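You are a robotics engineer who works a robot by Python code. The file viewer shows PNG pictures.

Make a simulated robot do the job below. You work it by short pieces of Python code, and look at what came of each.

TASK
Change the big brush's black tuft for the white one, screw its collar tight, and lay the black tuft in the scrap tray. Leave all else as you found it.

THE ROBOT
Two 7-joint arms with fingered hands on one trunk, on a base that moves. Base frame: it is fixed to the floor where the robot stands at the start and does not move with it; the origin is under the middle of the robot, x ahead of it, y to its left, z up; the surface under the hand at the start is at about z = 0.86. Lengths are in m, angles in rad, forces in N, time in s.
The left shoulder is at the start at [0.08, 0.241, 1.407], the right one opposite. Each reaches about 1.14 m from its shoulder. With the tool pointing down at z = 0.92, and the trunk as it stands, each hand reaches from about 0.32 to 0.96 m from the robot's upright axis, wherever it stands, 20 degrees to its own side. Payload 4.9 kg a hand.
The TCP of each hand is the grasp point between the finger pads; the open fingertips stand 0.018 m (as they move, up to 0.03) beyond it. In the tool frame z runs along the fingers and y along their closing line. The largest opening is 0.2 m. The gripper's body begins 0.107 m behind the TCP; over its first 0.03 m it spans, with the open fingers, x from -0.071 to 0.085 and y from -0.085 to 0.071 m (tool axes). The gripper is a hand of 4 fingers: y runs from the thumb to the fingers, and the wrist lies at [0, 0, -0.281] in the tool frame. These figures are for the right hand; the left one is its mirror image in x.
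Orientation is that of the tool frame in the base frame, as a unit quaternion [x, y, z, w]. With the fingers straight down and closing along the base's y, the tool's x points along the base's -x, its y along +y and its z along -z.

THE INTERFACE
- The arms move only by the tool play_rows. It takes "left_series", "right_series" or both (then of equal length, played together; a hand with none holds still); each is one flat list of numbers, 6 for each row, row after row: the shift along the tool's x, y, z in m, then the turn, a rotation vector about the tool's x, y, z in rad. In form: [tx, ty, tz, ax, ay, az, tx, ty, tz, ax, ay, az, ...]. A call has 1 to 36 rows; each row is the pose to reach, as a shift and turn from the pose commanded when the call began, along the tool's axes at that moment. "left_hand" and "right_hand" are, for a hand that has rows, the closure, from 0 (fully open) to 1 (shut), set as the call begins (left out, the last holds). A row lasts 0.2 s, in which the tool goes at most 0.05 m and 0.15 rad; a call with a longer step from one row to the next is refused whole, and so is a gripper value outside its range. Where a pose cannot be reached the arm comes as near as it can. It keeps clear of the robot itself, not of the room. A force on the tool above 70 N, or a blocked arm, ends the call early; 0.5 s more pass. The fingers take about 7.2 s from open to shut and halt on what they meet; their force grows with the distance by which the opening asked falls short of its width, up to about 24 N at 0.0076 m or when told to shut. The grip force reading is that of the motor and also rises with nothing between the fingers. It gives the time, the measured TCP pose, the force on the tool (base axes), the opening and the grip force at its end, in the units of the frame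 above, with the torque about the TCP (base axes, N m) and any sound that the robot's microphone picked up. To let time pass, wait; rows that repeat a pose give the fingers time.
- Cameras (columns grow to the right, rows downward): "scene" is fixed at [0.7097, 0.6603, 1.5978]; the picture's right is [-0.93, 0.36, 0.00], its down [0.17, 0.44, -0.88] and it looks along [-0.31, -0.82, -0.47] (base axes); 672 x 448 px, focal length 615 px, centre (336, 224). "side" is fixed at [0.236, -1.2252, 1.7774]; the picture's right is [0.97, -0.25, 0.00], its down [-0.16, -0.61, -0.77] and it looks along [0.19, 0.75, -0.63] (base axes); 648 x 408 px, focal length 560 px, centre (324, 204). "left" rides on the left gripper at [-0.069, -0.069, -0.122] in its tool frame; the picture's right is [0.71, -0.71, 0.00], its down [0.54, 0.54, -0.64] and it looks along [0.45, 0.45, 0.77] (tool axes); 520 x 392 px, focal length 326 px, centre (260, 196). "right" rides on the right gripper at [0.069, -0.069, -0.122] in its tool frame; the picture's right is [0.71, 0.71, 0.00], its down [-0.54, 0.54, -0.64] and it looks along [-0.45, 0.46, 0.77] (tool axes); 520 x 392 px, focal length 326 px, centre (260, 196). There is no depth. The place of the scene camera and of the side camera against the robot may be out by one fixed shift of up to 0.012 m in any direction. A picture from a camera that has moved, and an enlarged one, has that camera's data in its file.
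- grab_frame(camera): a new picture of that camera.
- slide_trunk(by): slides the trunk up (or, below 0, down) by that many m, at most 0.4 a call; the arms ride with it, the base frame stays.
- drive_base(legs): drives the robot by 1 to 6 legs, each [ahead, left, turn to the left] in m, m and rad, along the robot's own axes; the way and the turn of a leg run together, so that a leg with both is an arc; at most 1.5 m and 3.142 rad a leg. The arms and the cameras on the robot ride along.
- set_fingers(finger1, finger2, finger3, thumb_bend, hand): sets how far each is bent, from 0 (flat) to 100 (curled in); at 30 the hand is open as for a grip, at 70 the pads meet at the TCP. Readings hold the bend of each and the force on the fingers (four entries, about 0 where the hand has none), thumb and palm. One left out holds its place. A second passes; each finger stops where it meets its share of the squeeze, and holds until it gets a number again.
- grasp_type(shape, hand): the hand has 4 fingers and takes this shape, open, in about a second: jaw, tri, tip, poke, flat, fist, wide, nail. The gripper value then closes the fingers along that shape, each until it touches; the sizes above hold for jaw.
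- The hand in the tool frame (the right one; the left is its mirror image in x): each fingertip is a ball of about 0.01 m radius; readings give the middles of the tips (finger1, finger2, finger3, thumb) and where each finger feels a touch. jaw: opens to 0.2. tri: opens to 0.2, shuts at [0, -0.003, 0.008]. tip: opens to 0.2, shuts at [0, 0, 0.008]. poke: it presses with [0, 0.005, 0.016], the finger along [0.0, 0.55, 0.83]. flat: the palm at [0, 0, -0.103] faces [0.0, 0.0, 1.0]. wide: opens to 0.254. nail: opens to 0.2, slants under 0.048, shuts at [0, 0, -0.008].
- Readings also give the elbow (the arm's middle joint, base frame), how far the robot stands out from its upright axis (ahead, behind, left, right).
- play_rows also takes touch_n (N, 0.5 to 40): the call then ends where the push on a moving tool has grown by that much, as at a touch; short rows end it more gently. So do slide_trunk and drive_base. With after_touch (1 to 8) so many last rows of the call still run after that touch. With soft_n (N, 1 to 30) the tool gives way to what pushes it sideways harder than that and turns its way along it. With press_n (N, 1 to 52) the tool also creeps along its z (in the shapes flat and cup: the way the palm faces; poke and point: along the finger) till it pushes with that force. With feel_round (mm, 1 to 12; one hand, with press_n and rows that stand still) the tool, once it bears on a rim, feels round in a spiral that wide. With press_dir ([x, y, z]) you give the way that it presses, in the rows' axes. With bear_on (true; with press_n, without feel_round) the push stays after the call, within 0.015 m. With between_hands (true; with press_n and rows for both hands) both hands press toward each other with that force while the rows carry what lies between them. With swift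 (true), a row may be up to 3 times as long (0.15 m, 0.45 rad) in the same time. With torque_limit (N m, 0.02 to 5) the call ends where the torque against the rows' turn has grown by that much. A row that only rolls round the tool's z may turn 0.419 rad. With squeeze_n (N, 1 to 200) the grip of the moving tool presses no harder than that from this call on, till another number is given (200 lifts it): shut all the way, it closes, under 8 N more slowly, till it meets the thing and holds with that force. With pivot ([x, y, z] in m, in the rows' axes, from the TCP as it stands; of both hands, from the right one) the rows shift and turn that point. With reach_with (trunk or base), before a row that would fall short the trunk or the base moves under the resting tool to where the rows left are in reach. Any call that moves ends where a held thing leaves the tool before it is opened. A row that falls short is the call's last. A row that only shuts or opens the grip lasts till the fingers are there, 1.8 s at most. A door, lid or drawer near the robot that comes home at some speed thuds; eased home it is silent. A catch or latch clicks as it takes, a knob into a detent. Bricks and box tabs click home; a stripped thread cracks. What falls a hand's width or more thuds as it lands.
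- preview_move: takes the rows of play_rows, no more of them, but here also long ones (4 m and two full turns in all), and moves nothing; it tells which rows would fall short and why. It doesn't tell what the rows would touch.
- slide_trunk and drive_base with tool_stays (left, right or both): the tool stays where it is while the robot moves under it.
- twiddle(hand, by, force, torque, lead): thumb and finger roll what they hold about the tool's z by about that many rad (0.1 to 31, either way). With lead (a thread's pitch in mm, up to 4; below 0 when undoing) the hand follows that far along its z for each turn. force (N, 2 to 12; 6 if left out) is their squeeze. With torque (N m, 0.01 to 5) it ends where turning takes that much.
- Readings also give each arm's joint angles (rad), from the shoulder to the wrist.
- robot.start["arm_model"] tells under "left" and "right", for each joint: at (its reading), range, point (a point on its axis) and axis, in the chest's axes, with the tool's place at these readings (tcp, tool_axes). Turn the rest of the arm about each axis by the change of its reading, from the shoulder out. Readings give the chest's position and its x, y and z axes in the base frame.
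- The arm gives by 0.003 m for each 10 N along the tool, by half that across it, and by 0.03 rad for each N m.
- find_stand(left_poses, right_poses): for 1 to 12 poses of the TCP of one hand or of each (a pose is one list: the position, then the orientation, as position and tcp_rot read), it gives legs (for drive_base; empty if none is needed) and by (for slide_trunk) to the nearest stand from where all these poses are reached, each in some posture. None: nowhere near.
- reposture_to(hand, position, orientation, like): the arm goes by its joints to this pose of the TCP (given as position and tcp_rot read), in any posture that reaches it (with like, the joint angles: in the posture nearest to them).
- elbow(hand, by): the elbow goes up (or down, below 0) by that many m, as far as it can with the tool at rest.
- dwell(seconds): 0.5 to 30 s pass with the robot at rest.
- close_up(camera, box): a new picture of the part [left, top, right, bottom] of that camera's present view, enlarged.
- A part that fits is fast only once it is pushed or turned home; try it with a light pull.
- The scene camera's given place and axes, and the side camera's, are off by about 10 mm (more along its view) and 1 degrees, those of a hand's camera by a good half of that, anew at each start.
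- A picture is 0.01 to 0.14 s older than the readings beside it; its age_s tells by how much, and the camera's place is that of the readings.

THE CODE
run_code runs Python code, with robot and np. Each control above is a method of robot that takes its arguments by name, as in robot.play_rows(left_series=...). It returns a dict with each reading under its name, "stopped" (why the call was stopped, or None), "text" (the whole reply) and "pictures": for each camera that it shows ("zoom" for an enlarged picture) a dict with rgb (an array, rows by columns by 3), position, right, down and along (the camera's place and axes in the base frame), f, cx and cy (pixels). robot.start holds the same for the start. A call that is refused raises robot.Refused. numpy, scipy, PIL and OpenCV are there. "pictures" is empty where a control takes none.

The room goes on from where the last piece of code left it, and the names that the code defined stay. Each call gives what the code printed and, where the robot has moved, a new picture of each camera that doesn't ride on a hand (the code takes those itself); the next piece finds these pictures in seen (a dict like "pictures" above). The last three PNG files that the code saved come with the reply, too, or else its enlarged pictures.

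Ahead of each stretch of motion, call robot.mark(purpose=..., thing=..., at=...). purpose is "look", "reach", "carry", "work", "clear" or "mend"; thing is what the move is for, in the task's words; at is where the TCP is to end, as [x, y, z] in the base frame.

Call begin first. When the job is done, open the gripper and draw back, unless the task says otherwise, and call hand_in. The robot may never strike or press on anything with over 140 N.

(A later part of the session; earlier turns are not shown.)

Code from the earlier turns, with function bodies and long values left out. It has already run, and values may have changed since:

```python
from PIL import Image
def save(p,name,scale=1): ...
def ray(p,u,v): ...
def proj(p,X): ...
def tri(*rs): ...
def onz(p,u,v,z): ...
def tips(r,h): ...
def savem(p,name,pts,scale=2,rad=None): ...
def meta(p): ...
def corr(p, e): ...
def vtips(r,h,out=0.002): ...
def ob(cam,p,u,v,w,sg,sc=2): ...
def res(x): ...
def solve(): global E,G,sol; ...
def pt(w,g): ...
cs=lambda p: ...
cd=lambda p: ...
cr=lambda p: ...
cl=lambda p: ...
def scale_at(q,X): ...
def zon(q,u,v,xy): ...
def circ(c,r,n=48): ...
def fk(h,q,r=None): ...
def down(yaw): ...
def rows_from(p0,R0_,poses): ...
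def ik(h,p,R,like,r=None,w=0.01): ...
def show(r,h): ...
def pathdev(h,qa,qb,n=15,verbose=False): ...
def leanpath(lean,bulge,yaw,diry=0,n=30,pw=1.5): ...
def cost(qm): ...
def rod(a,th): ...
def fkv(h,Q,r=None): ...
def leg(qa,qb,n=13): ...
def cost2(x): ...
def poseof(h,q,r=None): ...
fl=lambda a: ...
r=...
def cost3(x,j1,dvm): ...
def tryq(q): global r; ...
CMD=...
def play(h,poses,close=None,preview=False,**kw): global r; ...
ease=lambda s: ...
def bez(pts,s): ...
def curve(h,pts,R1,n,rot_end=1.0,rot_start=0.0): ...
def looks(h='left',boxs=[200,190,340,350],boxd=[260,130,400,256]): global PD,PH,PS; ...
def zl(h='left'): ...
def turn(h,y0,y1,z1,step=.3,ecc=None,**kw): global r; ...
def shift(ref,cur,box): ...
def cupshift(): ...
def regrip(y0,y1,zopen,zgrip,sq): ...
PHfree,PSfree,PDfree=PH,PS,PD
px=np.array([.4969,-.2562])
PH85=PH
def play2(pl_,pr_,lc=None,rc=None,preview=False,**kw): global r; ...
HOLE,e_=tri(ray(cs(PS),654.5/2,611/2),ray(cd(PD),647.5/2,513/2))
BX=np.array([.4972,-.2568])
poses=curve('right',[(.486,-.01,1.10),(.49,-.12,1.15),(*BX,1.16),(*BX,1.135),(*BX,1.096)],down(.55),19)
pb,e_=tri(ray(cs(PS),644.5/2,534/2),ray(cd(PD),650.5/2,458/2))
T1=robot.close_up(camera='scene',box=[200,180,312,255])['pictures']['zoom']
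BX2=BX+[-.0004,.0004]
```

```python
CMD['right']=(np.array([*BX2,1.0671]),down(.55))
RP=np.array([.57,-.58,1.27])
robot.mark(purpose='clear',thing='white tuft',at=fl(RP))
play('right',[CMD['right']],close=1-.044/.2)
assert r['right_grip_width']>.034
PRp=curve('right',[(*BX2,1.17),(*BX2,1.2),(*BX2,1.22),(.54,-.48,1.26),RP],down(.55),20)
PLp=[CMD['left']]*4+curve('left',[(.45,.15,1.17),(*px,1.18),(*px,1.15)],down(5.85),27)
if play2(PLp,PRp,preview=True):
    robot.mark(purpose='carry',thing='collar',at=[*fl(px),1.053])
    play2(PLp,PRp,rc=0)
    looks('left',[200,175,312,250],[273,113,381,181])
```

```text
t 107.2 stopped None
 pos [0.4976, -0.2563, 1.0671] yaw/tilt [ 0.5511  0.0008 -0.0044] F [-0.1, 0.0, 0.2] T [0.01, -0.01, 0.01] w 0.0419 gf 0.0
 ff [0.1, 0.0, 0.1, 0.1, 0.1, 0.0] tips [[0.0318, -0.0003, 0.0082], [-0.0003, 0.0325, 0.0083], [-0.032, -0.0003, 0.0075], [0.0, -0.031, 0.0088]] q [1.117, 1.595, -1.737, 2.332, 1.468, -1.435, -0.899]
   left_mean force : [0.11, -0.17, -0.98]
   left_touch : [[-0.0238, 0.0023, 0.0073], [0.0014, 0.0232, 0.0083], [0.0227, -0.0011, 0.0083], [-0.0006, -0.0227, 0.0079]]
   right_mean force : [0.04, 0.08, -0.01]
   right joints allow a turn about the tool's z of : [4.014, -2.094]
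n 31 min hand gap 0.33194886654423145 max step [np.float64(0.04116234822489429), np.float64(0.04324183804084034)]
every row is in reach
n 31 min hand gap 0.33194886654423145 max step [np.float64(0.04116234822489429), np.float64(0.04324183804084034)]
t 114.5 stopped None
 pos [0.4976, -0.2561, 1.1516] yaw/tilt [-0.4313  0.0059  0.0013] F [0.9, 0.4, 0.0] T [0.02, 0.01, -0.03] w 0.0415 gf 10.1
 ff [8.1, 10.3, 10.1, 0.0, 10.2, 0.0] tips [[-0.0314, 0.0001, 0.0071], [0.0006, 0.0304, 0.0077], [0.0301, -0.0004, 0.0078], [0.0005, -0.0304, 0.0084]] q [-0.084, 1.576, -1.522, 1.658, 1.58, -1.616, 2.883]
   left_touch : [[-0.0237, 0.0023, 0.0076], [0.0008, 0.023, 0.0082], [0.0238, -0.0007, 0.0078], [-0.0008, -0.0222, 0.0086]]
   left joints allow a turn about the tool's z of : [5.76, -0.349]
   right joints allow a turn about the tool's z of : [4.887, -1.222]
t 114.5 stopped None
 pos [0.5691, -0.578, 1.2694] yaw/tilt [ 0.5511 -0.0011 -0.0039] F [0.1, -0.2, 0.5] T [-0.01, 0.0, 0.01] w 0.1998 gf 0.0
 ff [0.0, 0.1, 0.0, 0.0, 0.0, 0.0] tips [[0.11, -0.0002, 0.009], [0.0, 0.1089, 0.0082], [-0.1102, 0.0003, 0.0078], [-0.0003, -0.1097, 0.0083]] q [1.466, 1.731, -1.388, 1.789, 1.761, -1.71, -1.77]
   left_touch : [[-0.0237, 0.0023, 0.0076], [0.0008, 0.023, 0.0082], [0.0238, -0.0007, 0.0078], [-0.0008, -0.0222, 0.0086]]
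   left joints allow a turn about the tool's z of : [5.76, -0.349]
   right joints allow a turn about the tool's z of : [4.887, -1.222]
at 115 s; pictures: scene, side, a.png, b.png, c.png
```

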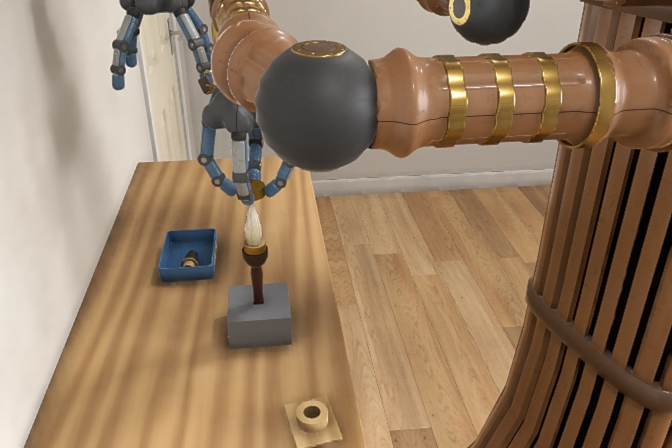

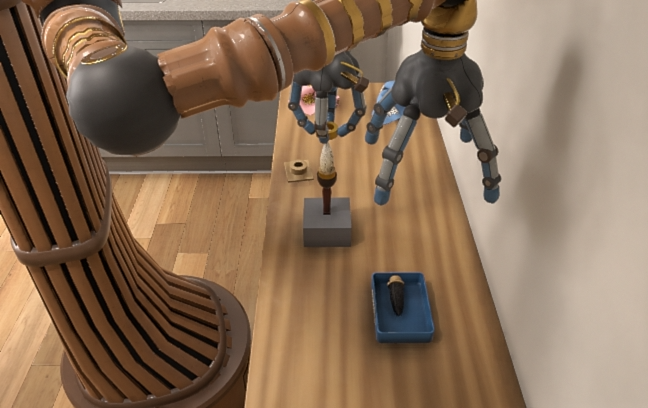

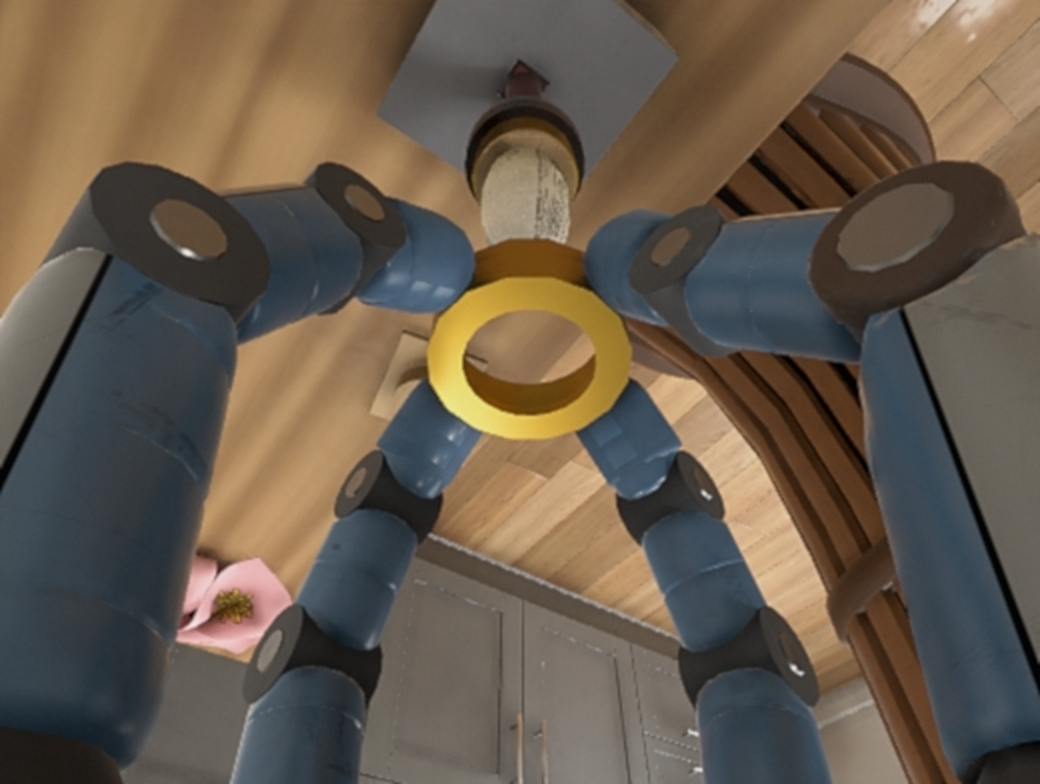

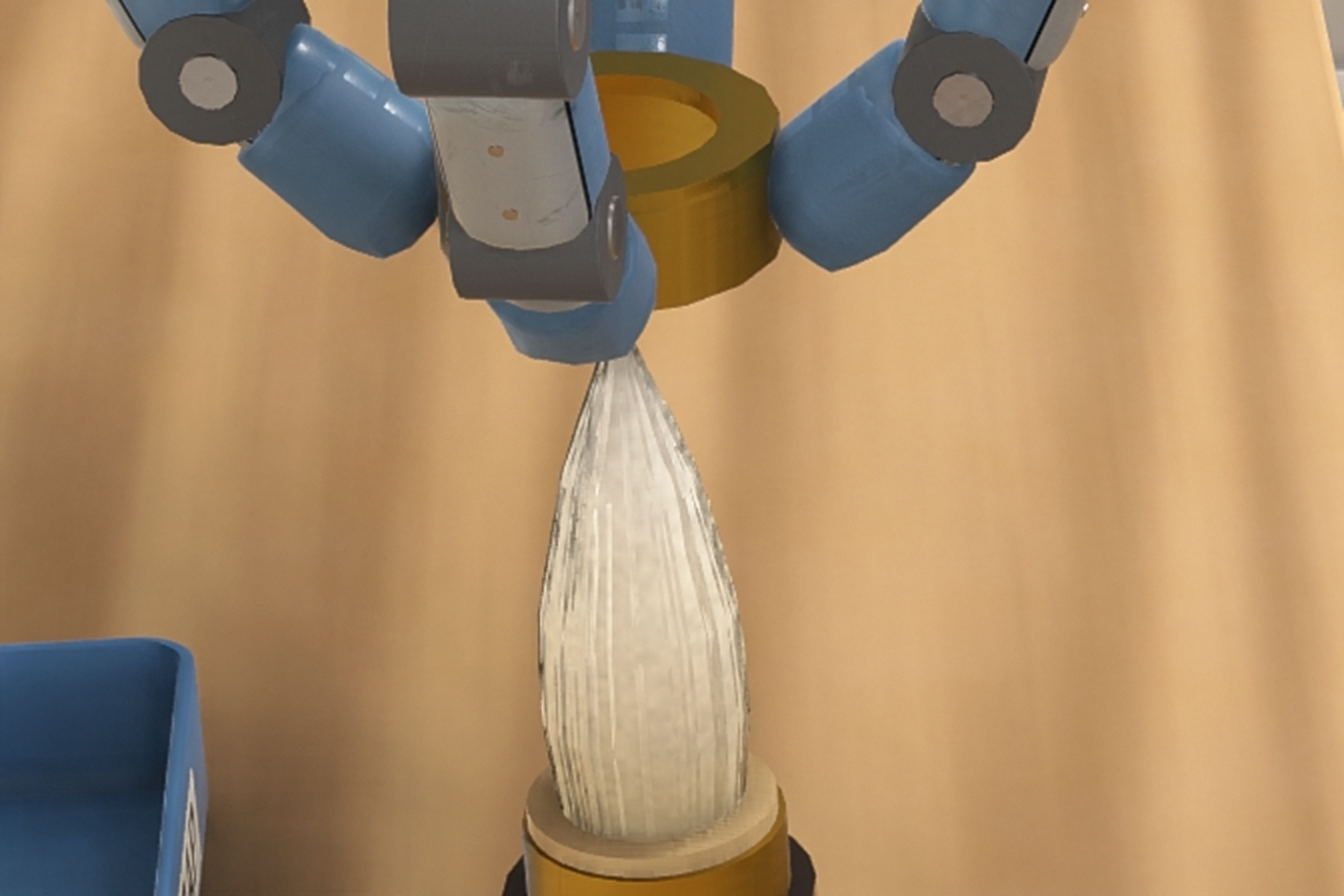

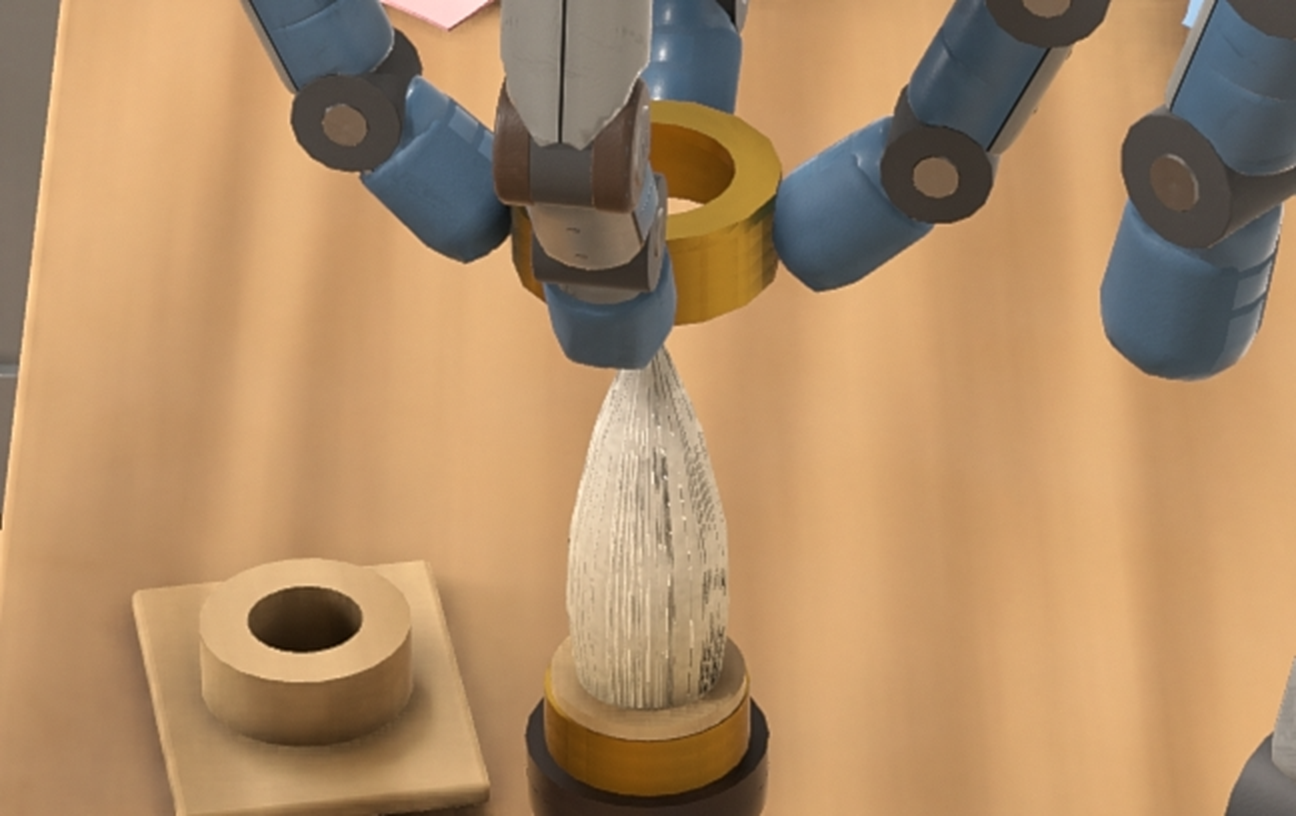

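```python
def crop(p,box,s): return Image.fromarray(np.asarray(p['rgb']).astype('uint8')).crop(box).resize(((box[2]-box[0])*s,(box[3]-box[1])*s),Image.BICUBIC)
bx=(200,100,330,230);im=Image.new('RGB',(130*5*2,130*5));im.paste(crop(PH85,bx,5),(0,0));im.paste(crop(PH,bx,5),(650,0));im.save('a.png')
Cn=np.array([.4971,-.2575,1.152])
savem(cs(PS),'b.png',circ(Cn,.0236,36)+circ(Cn,.0155,24)+circ(Cn-[0,0,.018],.0236,36))
savem(cd(PD),'c.png',circ(Cn,.0236,36)+circ(Cn,.0155,24)+circ(Cn-[0,0,.018],.0236,36))
for p_ in (PHfree,PH85,PH): print(np.asarray(p_['rgb'])[114:158,262:268].mean(1).astype(int)[:,:2].T)
```

```text
[[  9  10  11  13  49  95 114 117 117 118 118 118 118 118 117 118 117 118
  118 119 119 119 119 118 112  94  86  86  86  86  86  86  86  85  84  83
   82  81  79  78  68  37  16  16]
 [  3   4   4   1  28  64  75  75  74  75  75  75  75  75  75  75  75  75
   75  75  75  75  75  76  75  65  63  65  65  65  66  65  66  65  65  64
   63  62  60  61  54  27  11  13]]
[[ 55  55  53  51  62  97 110 111 110 110 111 111 111 111 110 110 111 111
  111 111 111 110 110 109 103  92  88  87  86  87  86  85  85  84  84  84
   83  81  80  79  61  28  10  11]
 [ 42  42  40  36  39  64  71  70  69  70  69  69  69  69  69  69  70  70
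   70  69  69  68  69  70  68  65  65  65  65  66  65  65  65  64  64  64
   62  61  62  62  48  20   6   9]]
[[163 162 160 161 155 123 106 109 111 111 111 112 111 111 111 111 112 112
  112 111 112 112 110 111 136 172 177 175 176 177 178 179 180 181 182 183
  185 186 187 187 180 164 159 159]
 [150 149 148 149 137  97  71  69  70  70  70  71  70  70  70  70  70  70
   70  70  70  70  69  71  97 135 140 138 139 139 140 140 141 143 144 145
  146 147 148 148 143 130 126 127]]
at 115 s; pictures: a.png, b.png, c.png
```

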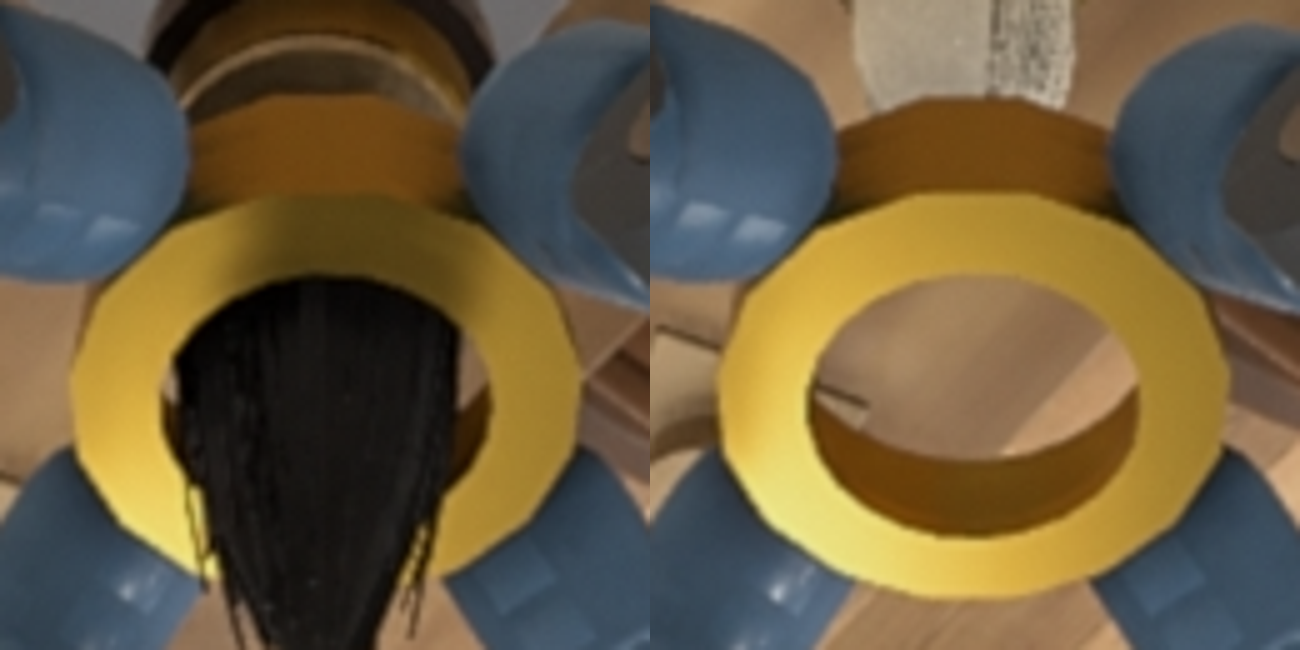

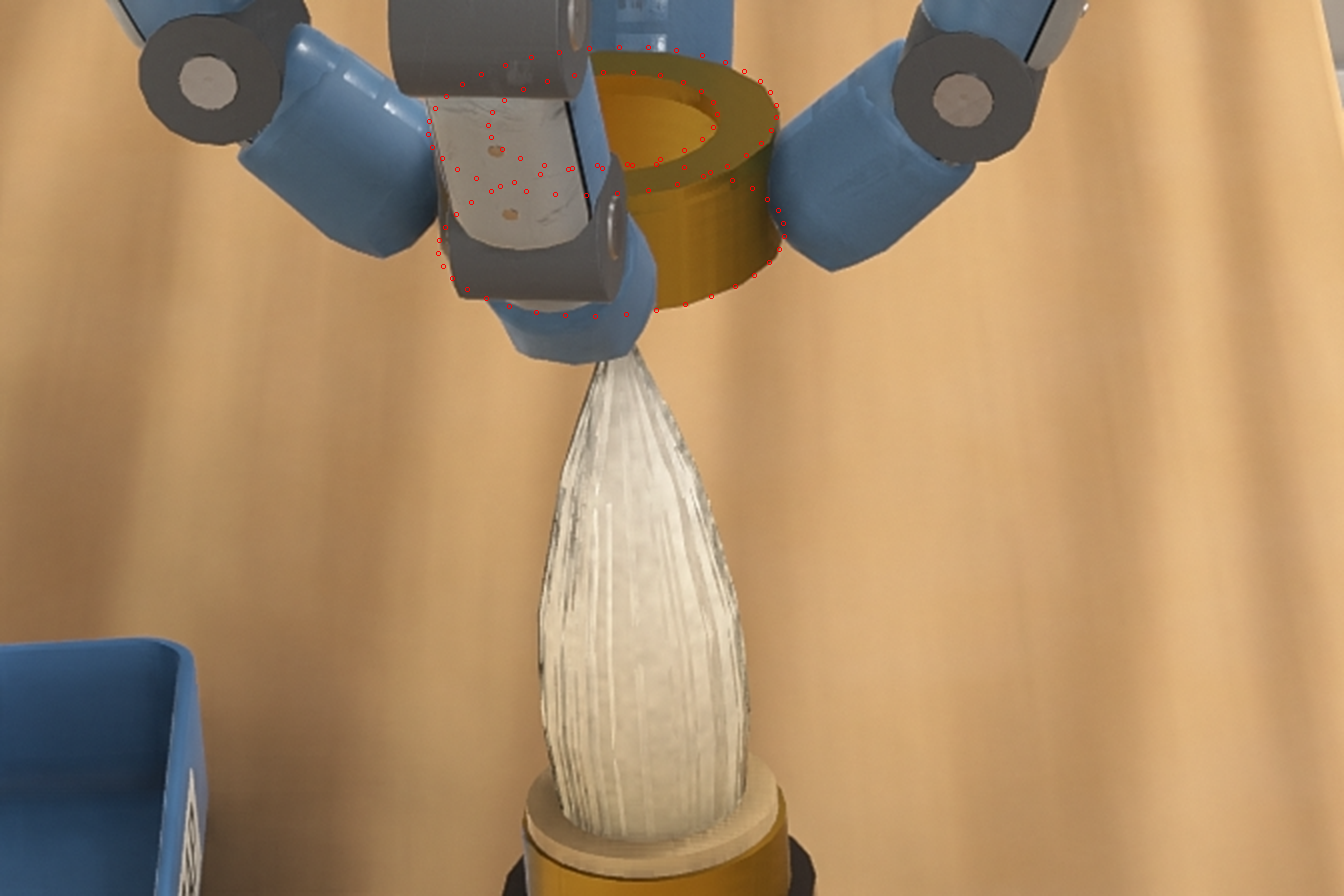

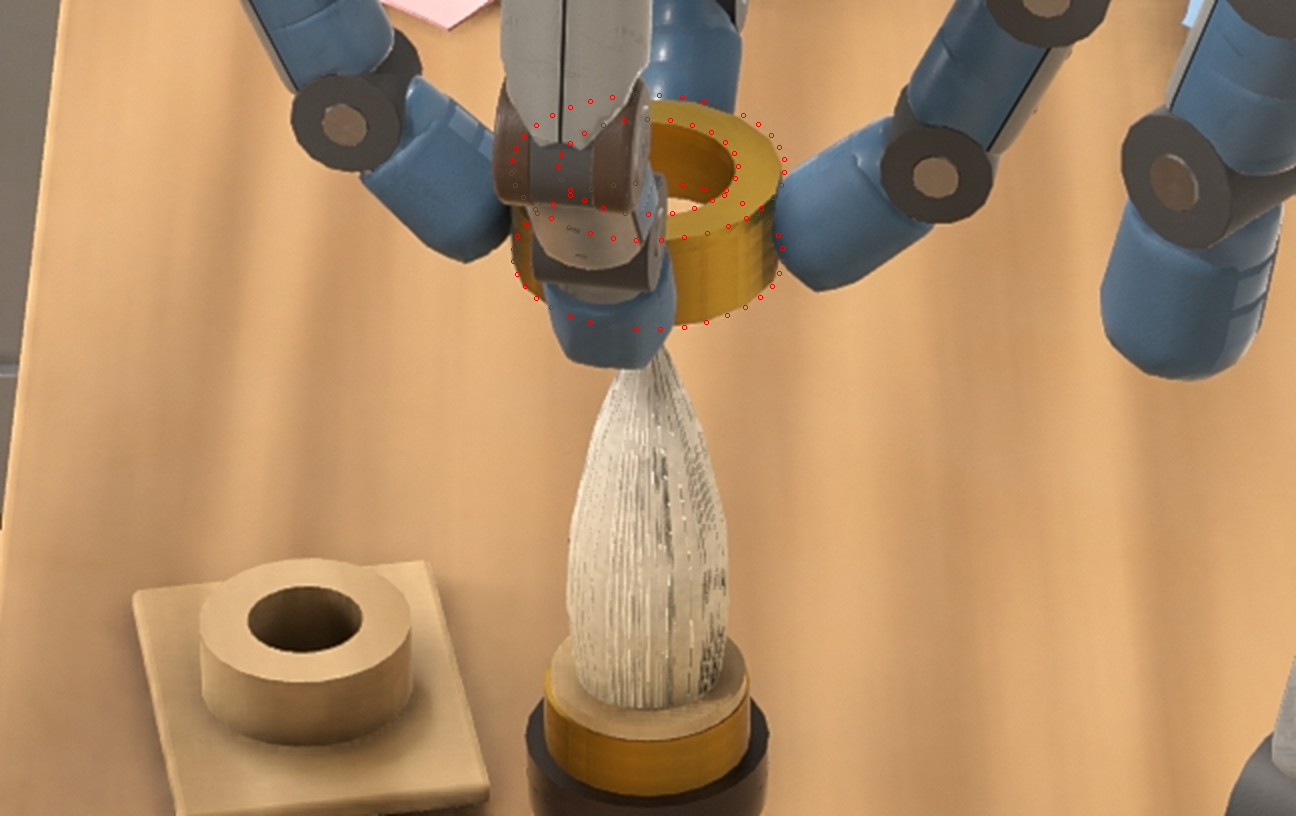

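```python
robot.mark(purpose='carry',thing='collar',at=[*fl(px),1.053])
zs=list(np.arange(1.147,1.0695,-.005))+[1.068,1.065,1.063,1.061,1.059,1.057,1.0555,1.054,1.0528,1.0516,1.0504,1.0495]
play('left',[((*px,z),down(5.85)) for z in zs],touch_n=3)
zl();cupshift()
```

```text
t 120.7 stopped stopped in row 28 (left hand): the force on the tool changed by as much as was asked; the commanded pose now lies on the row's line, as far along as the tool got
 pos [0.4963, -0.2563, 1.0521] yaw/tilt [-0.4313  0.0059  0.0013] F [-0.2, 0.0, 0.2] T [0.0, -0.03, 0.01] w 0.0414 gf 9.8
 ff [8.1, 9.5, 9.3, 0.1, 9.5, 0.1] tips [[-0.0314, 0.0001, 0.0071], [0.0002, 0.0303, 0.0088], [0.0301, -0.0004, 0.0078], [0.0005, -0.0304, 0.0084]] q [-0.086, 1.466, -1.628, 1.644, 1.463, -1.52, 2.875]
   left_touch : [[-0.0242, 0.0014, 0.0071], [0.0013, 0.024, 0.0093], [0.0232, -0.0011, 0.0082], [-0.0019, -0.0235, 0.0078]]
   left joints allow a turn about the tool's z of : [5.76, -0.175]
   stopped in row 28 (left hand) : the force on the tool changed by as much as was asked; the commanded pose now lies on the row's line, as far along as the tool got
cup moved mm [-0.1312  0.2025  0.0353] 0.99 1.0
at 121 s; pictures: scene, side, a.png, b.png, c.png
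```

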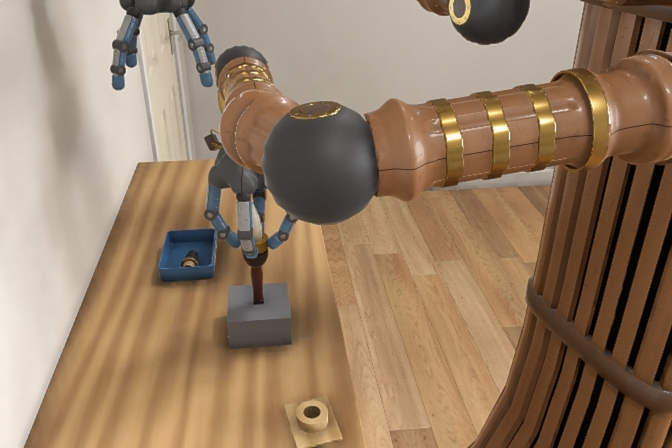

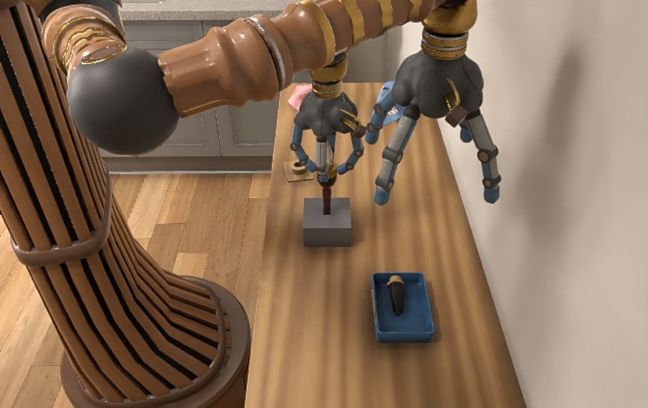

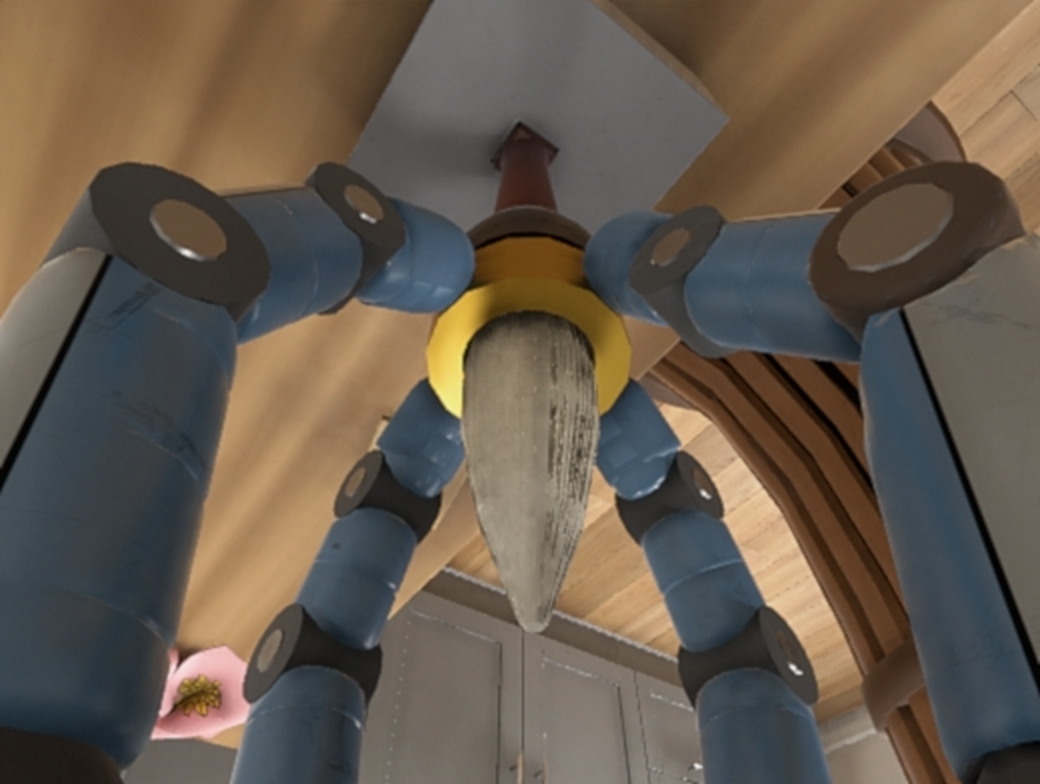

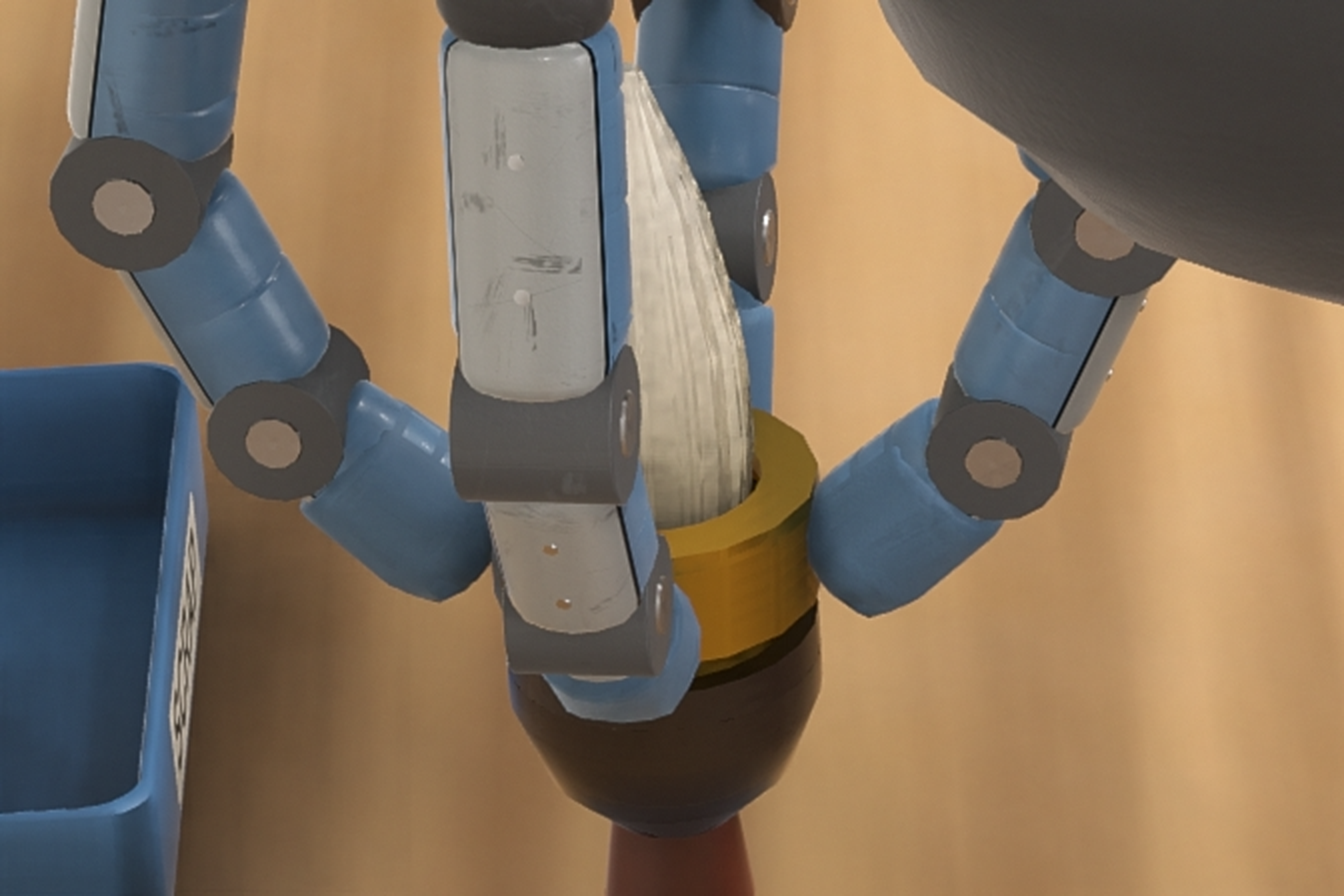

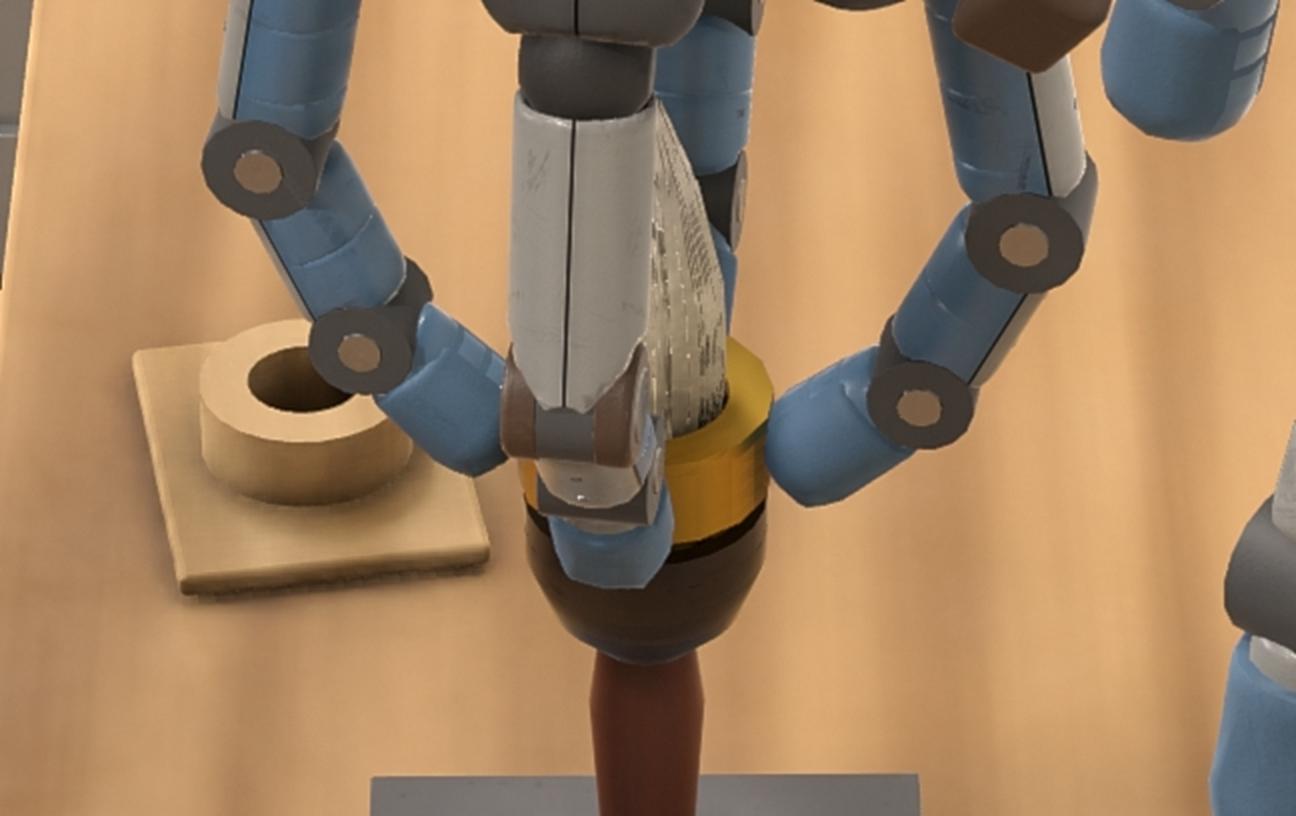

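```python
CMD['left']=(np.array([*px,1.0521]),down(5.85))
robot.mark(purpose='work',thing='collar',at=[*fl(px),1.050])
turn('left',5.85,.25,1.0521,press_n=3,torque_limit=0.18)
zl();cupshift()
```

```text
t 126.0 stopped None
 pos [0.4963, -0.2551, 1.052] yaw/tilt [0.2467 0.0027 0.0057] F [0.7, 0.1, 1.4] T [-0.03, -0.01, 0.02] w 0.0415 gf 10.3
 ff [8.0, 9.9, 9.9, 0.1, 10.4, 0.1] tips [[-0.0314, 0.0001, 0.0071], [0.0, 0.0298, 0.009], [0.0301, -0.0004, 0.0078], [0.0005, -0.0304, 0.0084]] q [-0.089, 1.456, -1.623, 1.641, 1.452, -1.529, -2.731]
   left_touch : [[-0.0241, 0.0026, 0.0072], [0.0023, 0.0226, 0.0095], [0.0222, -0.0013, 0.0077], [-0.0004, -0.0235, 0.0082]]
   left joints allow a turn about the tool's z of : [0.175, -5.934]
cup moved mm [-0.3475  0.0324 -0.029 ] 0.99 1.0
at 126 s; pictures: scene, side, a.png, b.png, c.png
```

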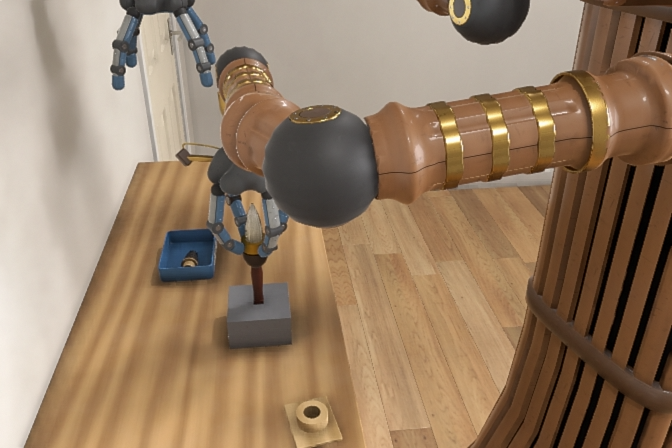

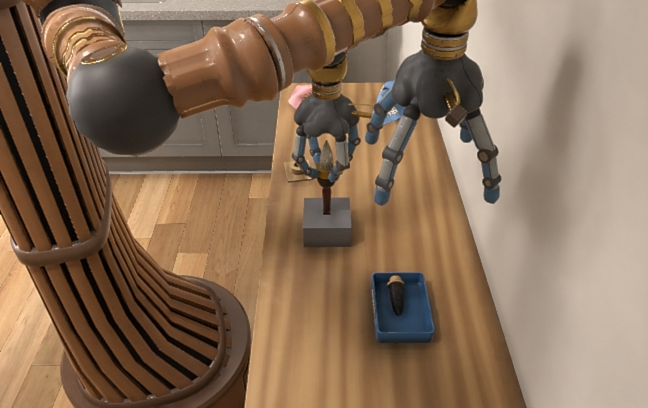

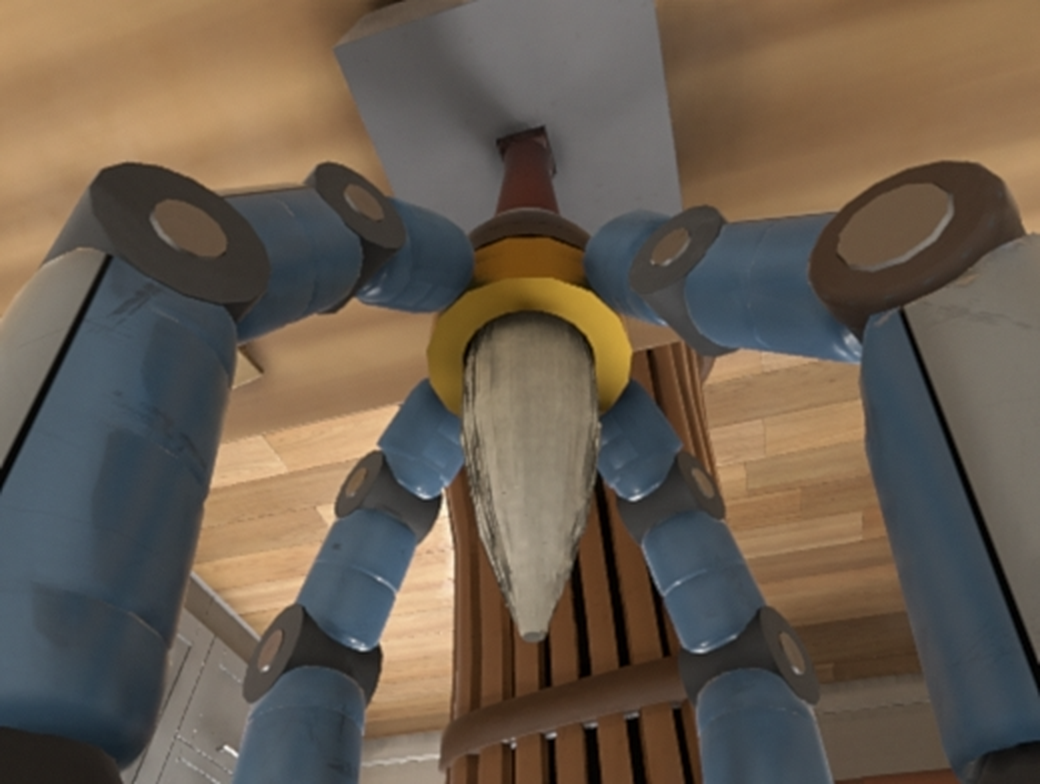

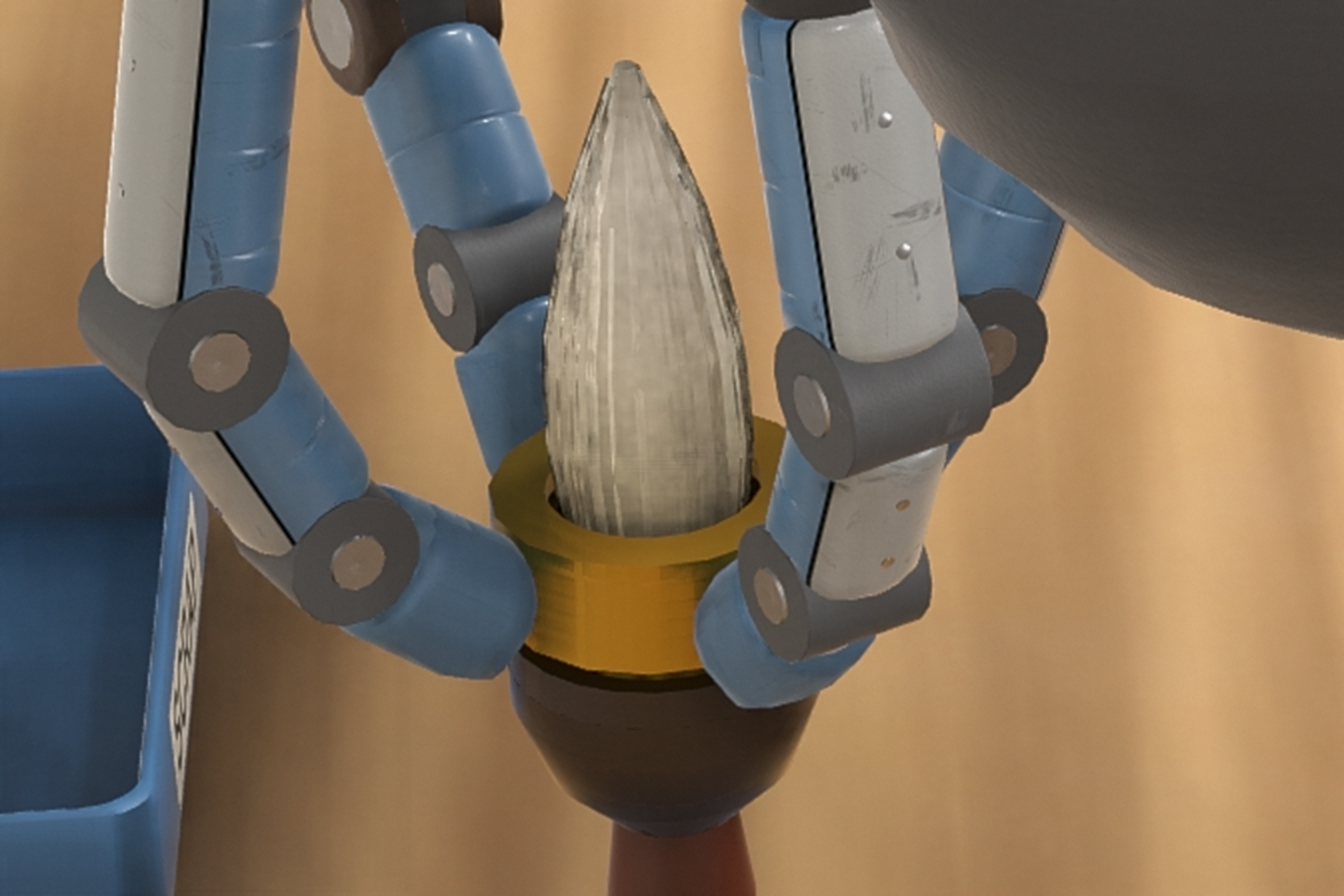

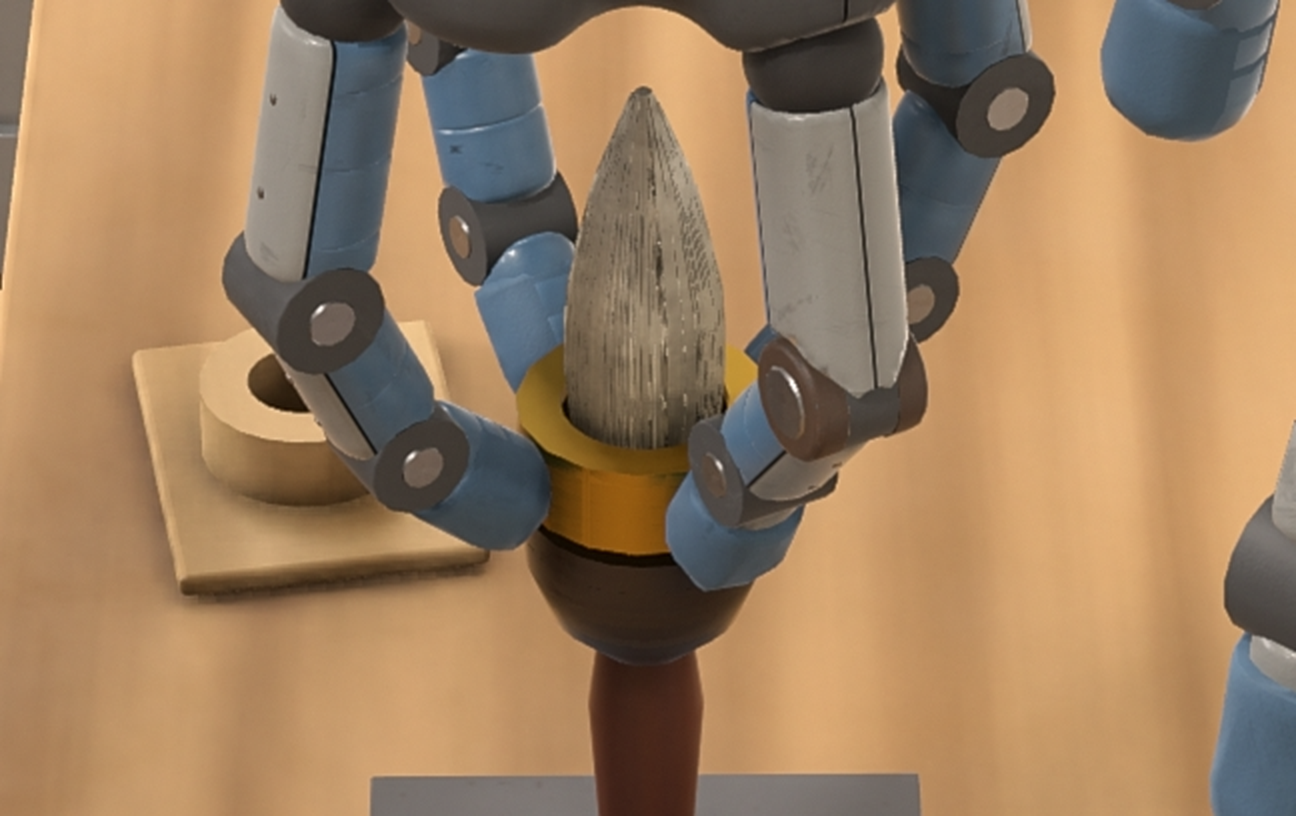

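```python
CMD['left']=(np.array([*px,1.0508]),down(.25));AX=np.array([.4971,-.2563,0])
robot.mark(purpose='work',thing='collar',at=[*fl(px),1.049])
regrip(.25,5.85,1.0508,1.0506,10)
zl();cupshift()
turn('left',5.85,.25,1.0506,press_n=3,torque_limit=0.18)
zl();cupshift()
```

```text
t 127.3 stopped None
 pos [0.4969, -0.255, 1.0501] yaw/tilt [0.2507 0.0045 0.0035] F [-0.3, 0.3, 0.8] T [0.02, 0.03, -0.01] w 0.0582 gf 0.1
 ff [0.1, 0.1, 0.0, 0.0, 0.0, 0.0] tips [[-0.0385, -0.0001, 0.0082], [0.0004, 0.0391, 0.0084], [0.0384, 0.0003, 0.0073], [-0.0003, -0.0391, 0.0084]] q [-0.087, 1.456, -1.623, 1.641, 1.45, -1.527, -2.73]
   left_mean force : [0.08, 0.07, 1.29]
   right_mean force : [0.15, 0.02, 0.14]
   left joints allow a turn about the tool's z of : [0.175, -5.934]
t 131.2 stopped None
 pos [0.4964, -0.2556, 1.0507] yaw/tilt [-0.4293  0.007   0.0056] F [-0.7, 0.3, 0.6] T [0.02, 0.03, 0.01] w 0.0585 gf 0.1
 ff [0.0, 0.1, 0.0, 0.0, 0.0, 0.1] tips [[-0.0385, -0.0001, 0.0082], [0.0004, 0.0391, 0.0084], [0.0389, 0.0004, 0.0083], [-0.0003, -0.0391, 0.0084]] q [-0.117, 1.166, -1.321, 1.639, 1.173, -1.827, 2.793]
   left joints allow a turn about the tool's z of : [5.76, -0.349]
t 132.7 stopped None
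 pos [0.4973, -0.2566, 1.0505] yaw/tilt [-0.4313  0.0059  0.0013] F [0.1, -0.7, -0.6] T [-0.01, -0.04, 0.03] w 0.0406 gf 10.5
 ff [9.0, 8.2, 7.8, 0.1, 9.0, 0.0] tips [[-0.0292, -0.0003, 0.0079], [-0.0004, 0.0304, 0.0078], [0.0299, 0.0003, 0.0071], [-0.0005, -0.0288, 0.0076]] q [-0.115, 1.166, -1.323, 1.641, 1.171, -1.826, 2.791]
   left_mean force : [-0.14, -0.17, -0.07]
   left_touch : [[-0.0237, 0.0003, 0.0078], [0.0, 0.0244, 0.0078], [0.0219, 0.0, 0.0064], [-0.0003, -0.022, 0.0078]]
   right_mean force : [-0.06, 0.09, -0.11]
   left joints allow a turn about the tool's z of : [5.76, -0.349]
cup moved mm [0.02   0.3055 0.047 ] 0.99 1.0
t 138.1 stopped None
 pos [0.4977, -0.2555, 1.0485] yaw/tilt [0.2487 0.0062 0.0012] F [0.4, -0.7, 1.7] T [-0.03, -0.03, 0.04] w 0.0415 gf 9.9
 ff [10.6, 9.0, 8.8, 0.2, 9.9, 0.0] tips [[-0.0292, -0.0003, 0.0079], [-0.0004, 0.0304, 0.0078], [0.0299, 0.0003, 0.0071], [-0.0005, -0.0288, 0.0076]] q [-0.086, 1.389, -1.564, 1.637, 1.391, -1.587, -2.744]
   left_touch : [[-0.0225, -0.0001, 0.008], [0.0002, 0.0226, 0.0085], [0.0221, 0.0001, 0.0069], [-0.0001, -0.0213, 0.008]]
   left joints allow a turn about the tool's z of : [0.175, -5.934]
cup moved mm [-0.0619  0.3087 -0.0562] 0.99 1.0
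at 138 s; pictures: scene, side, a.png, b.png, c.png
```

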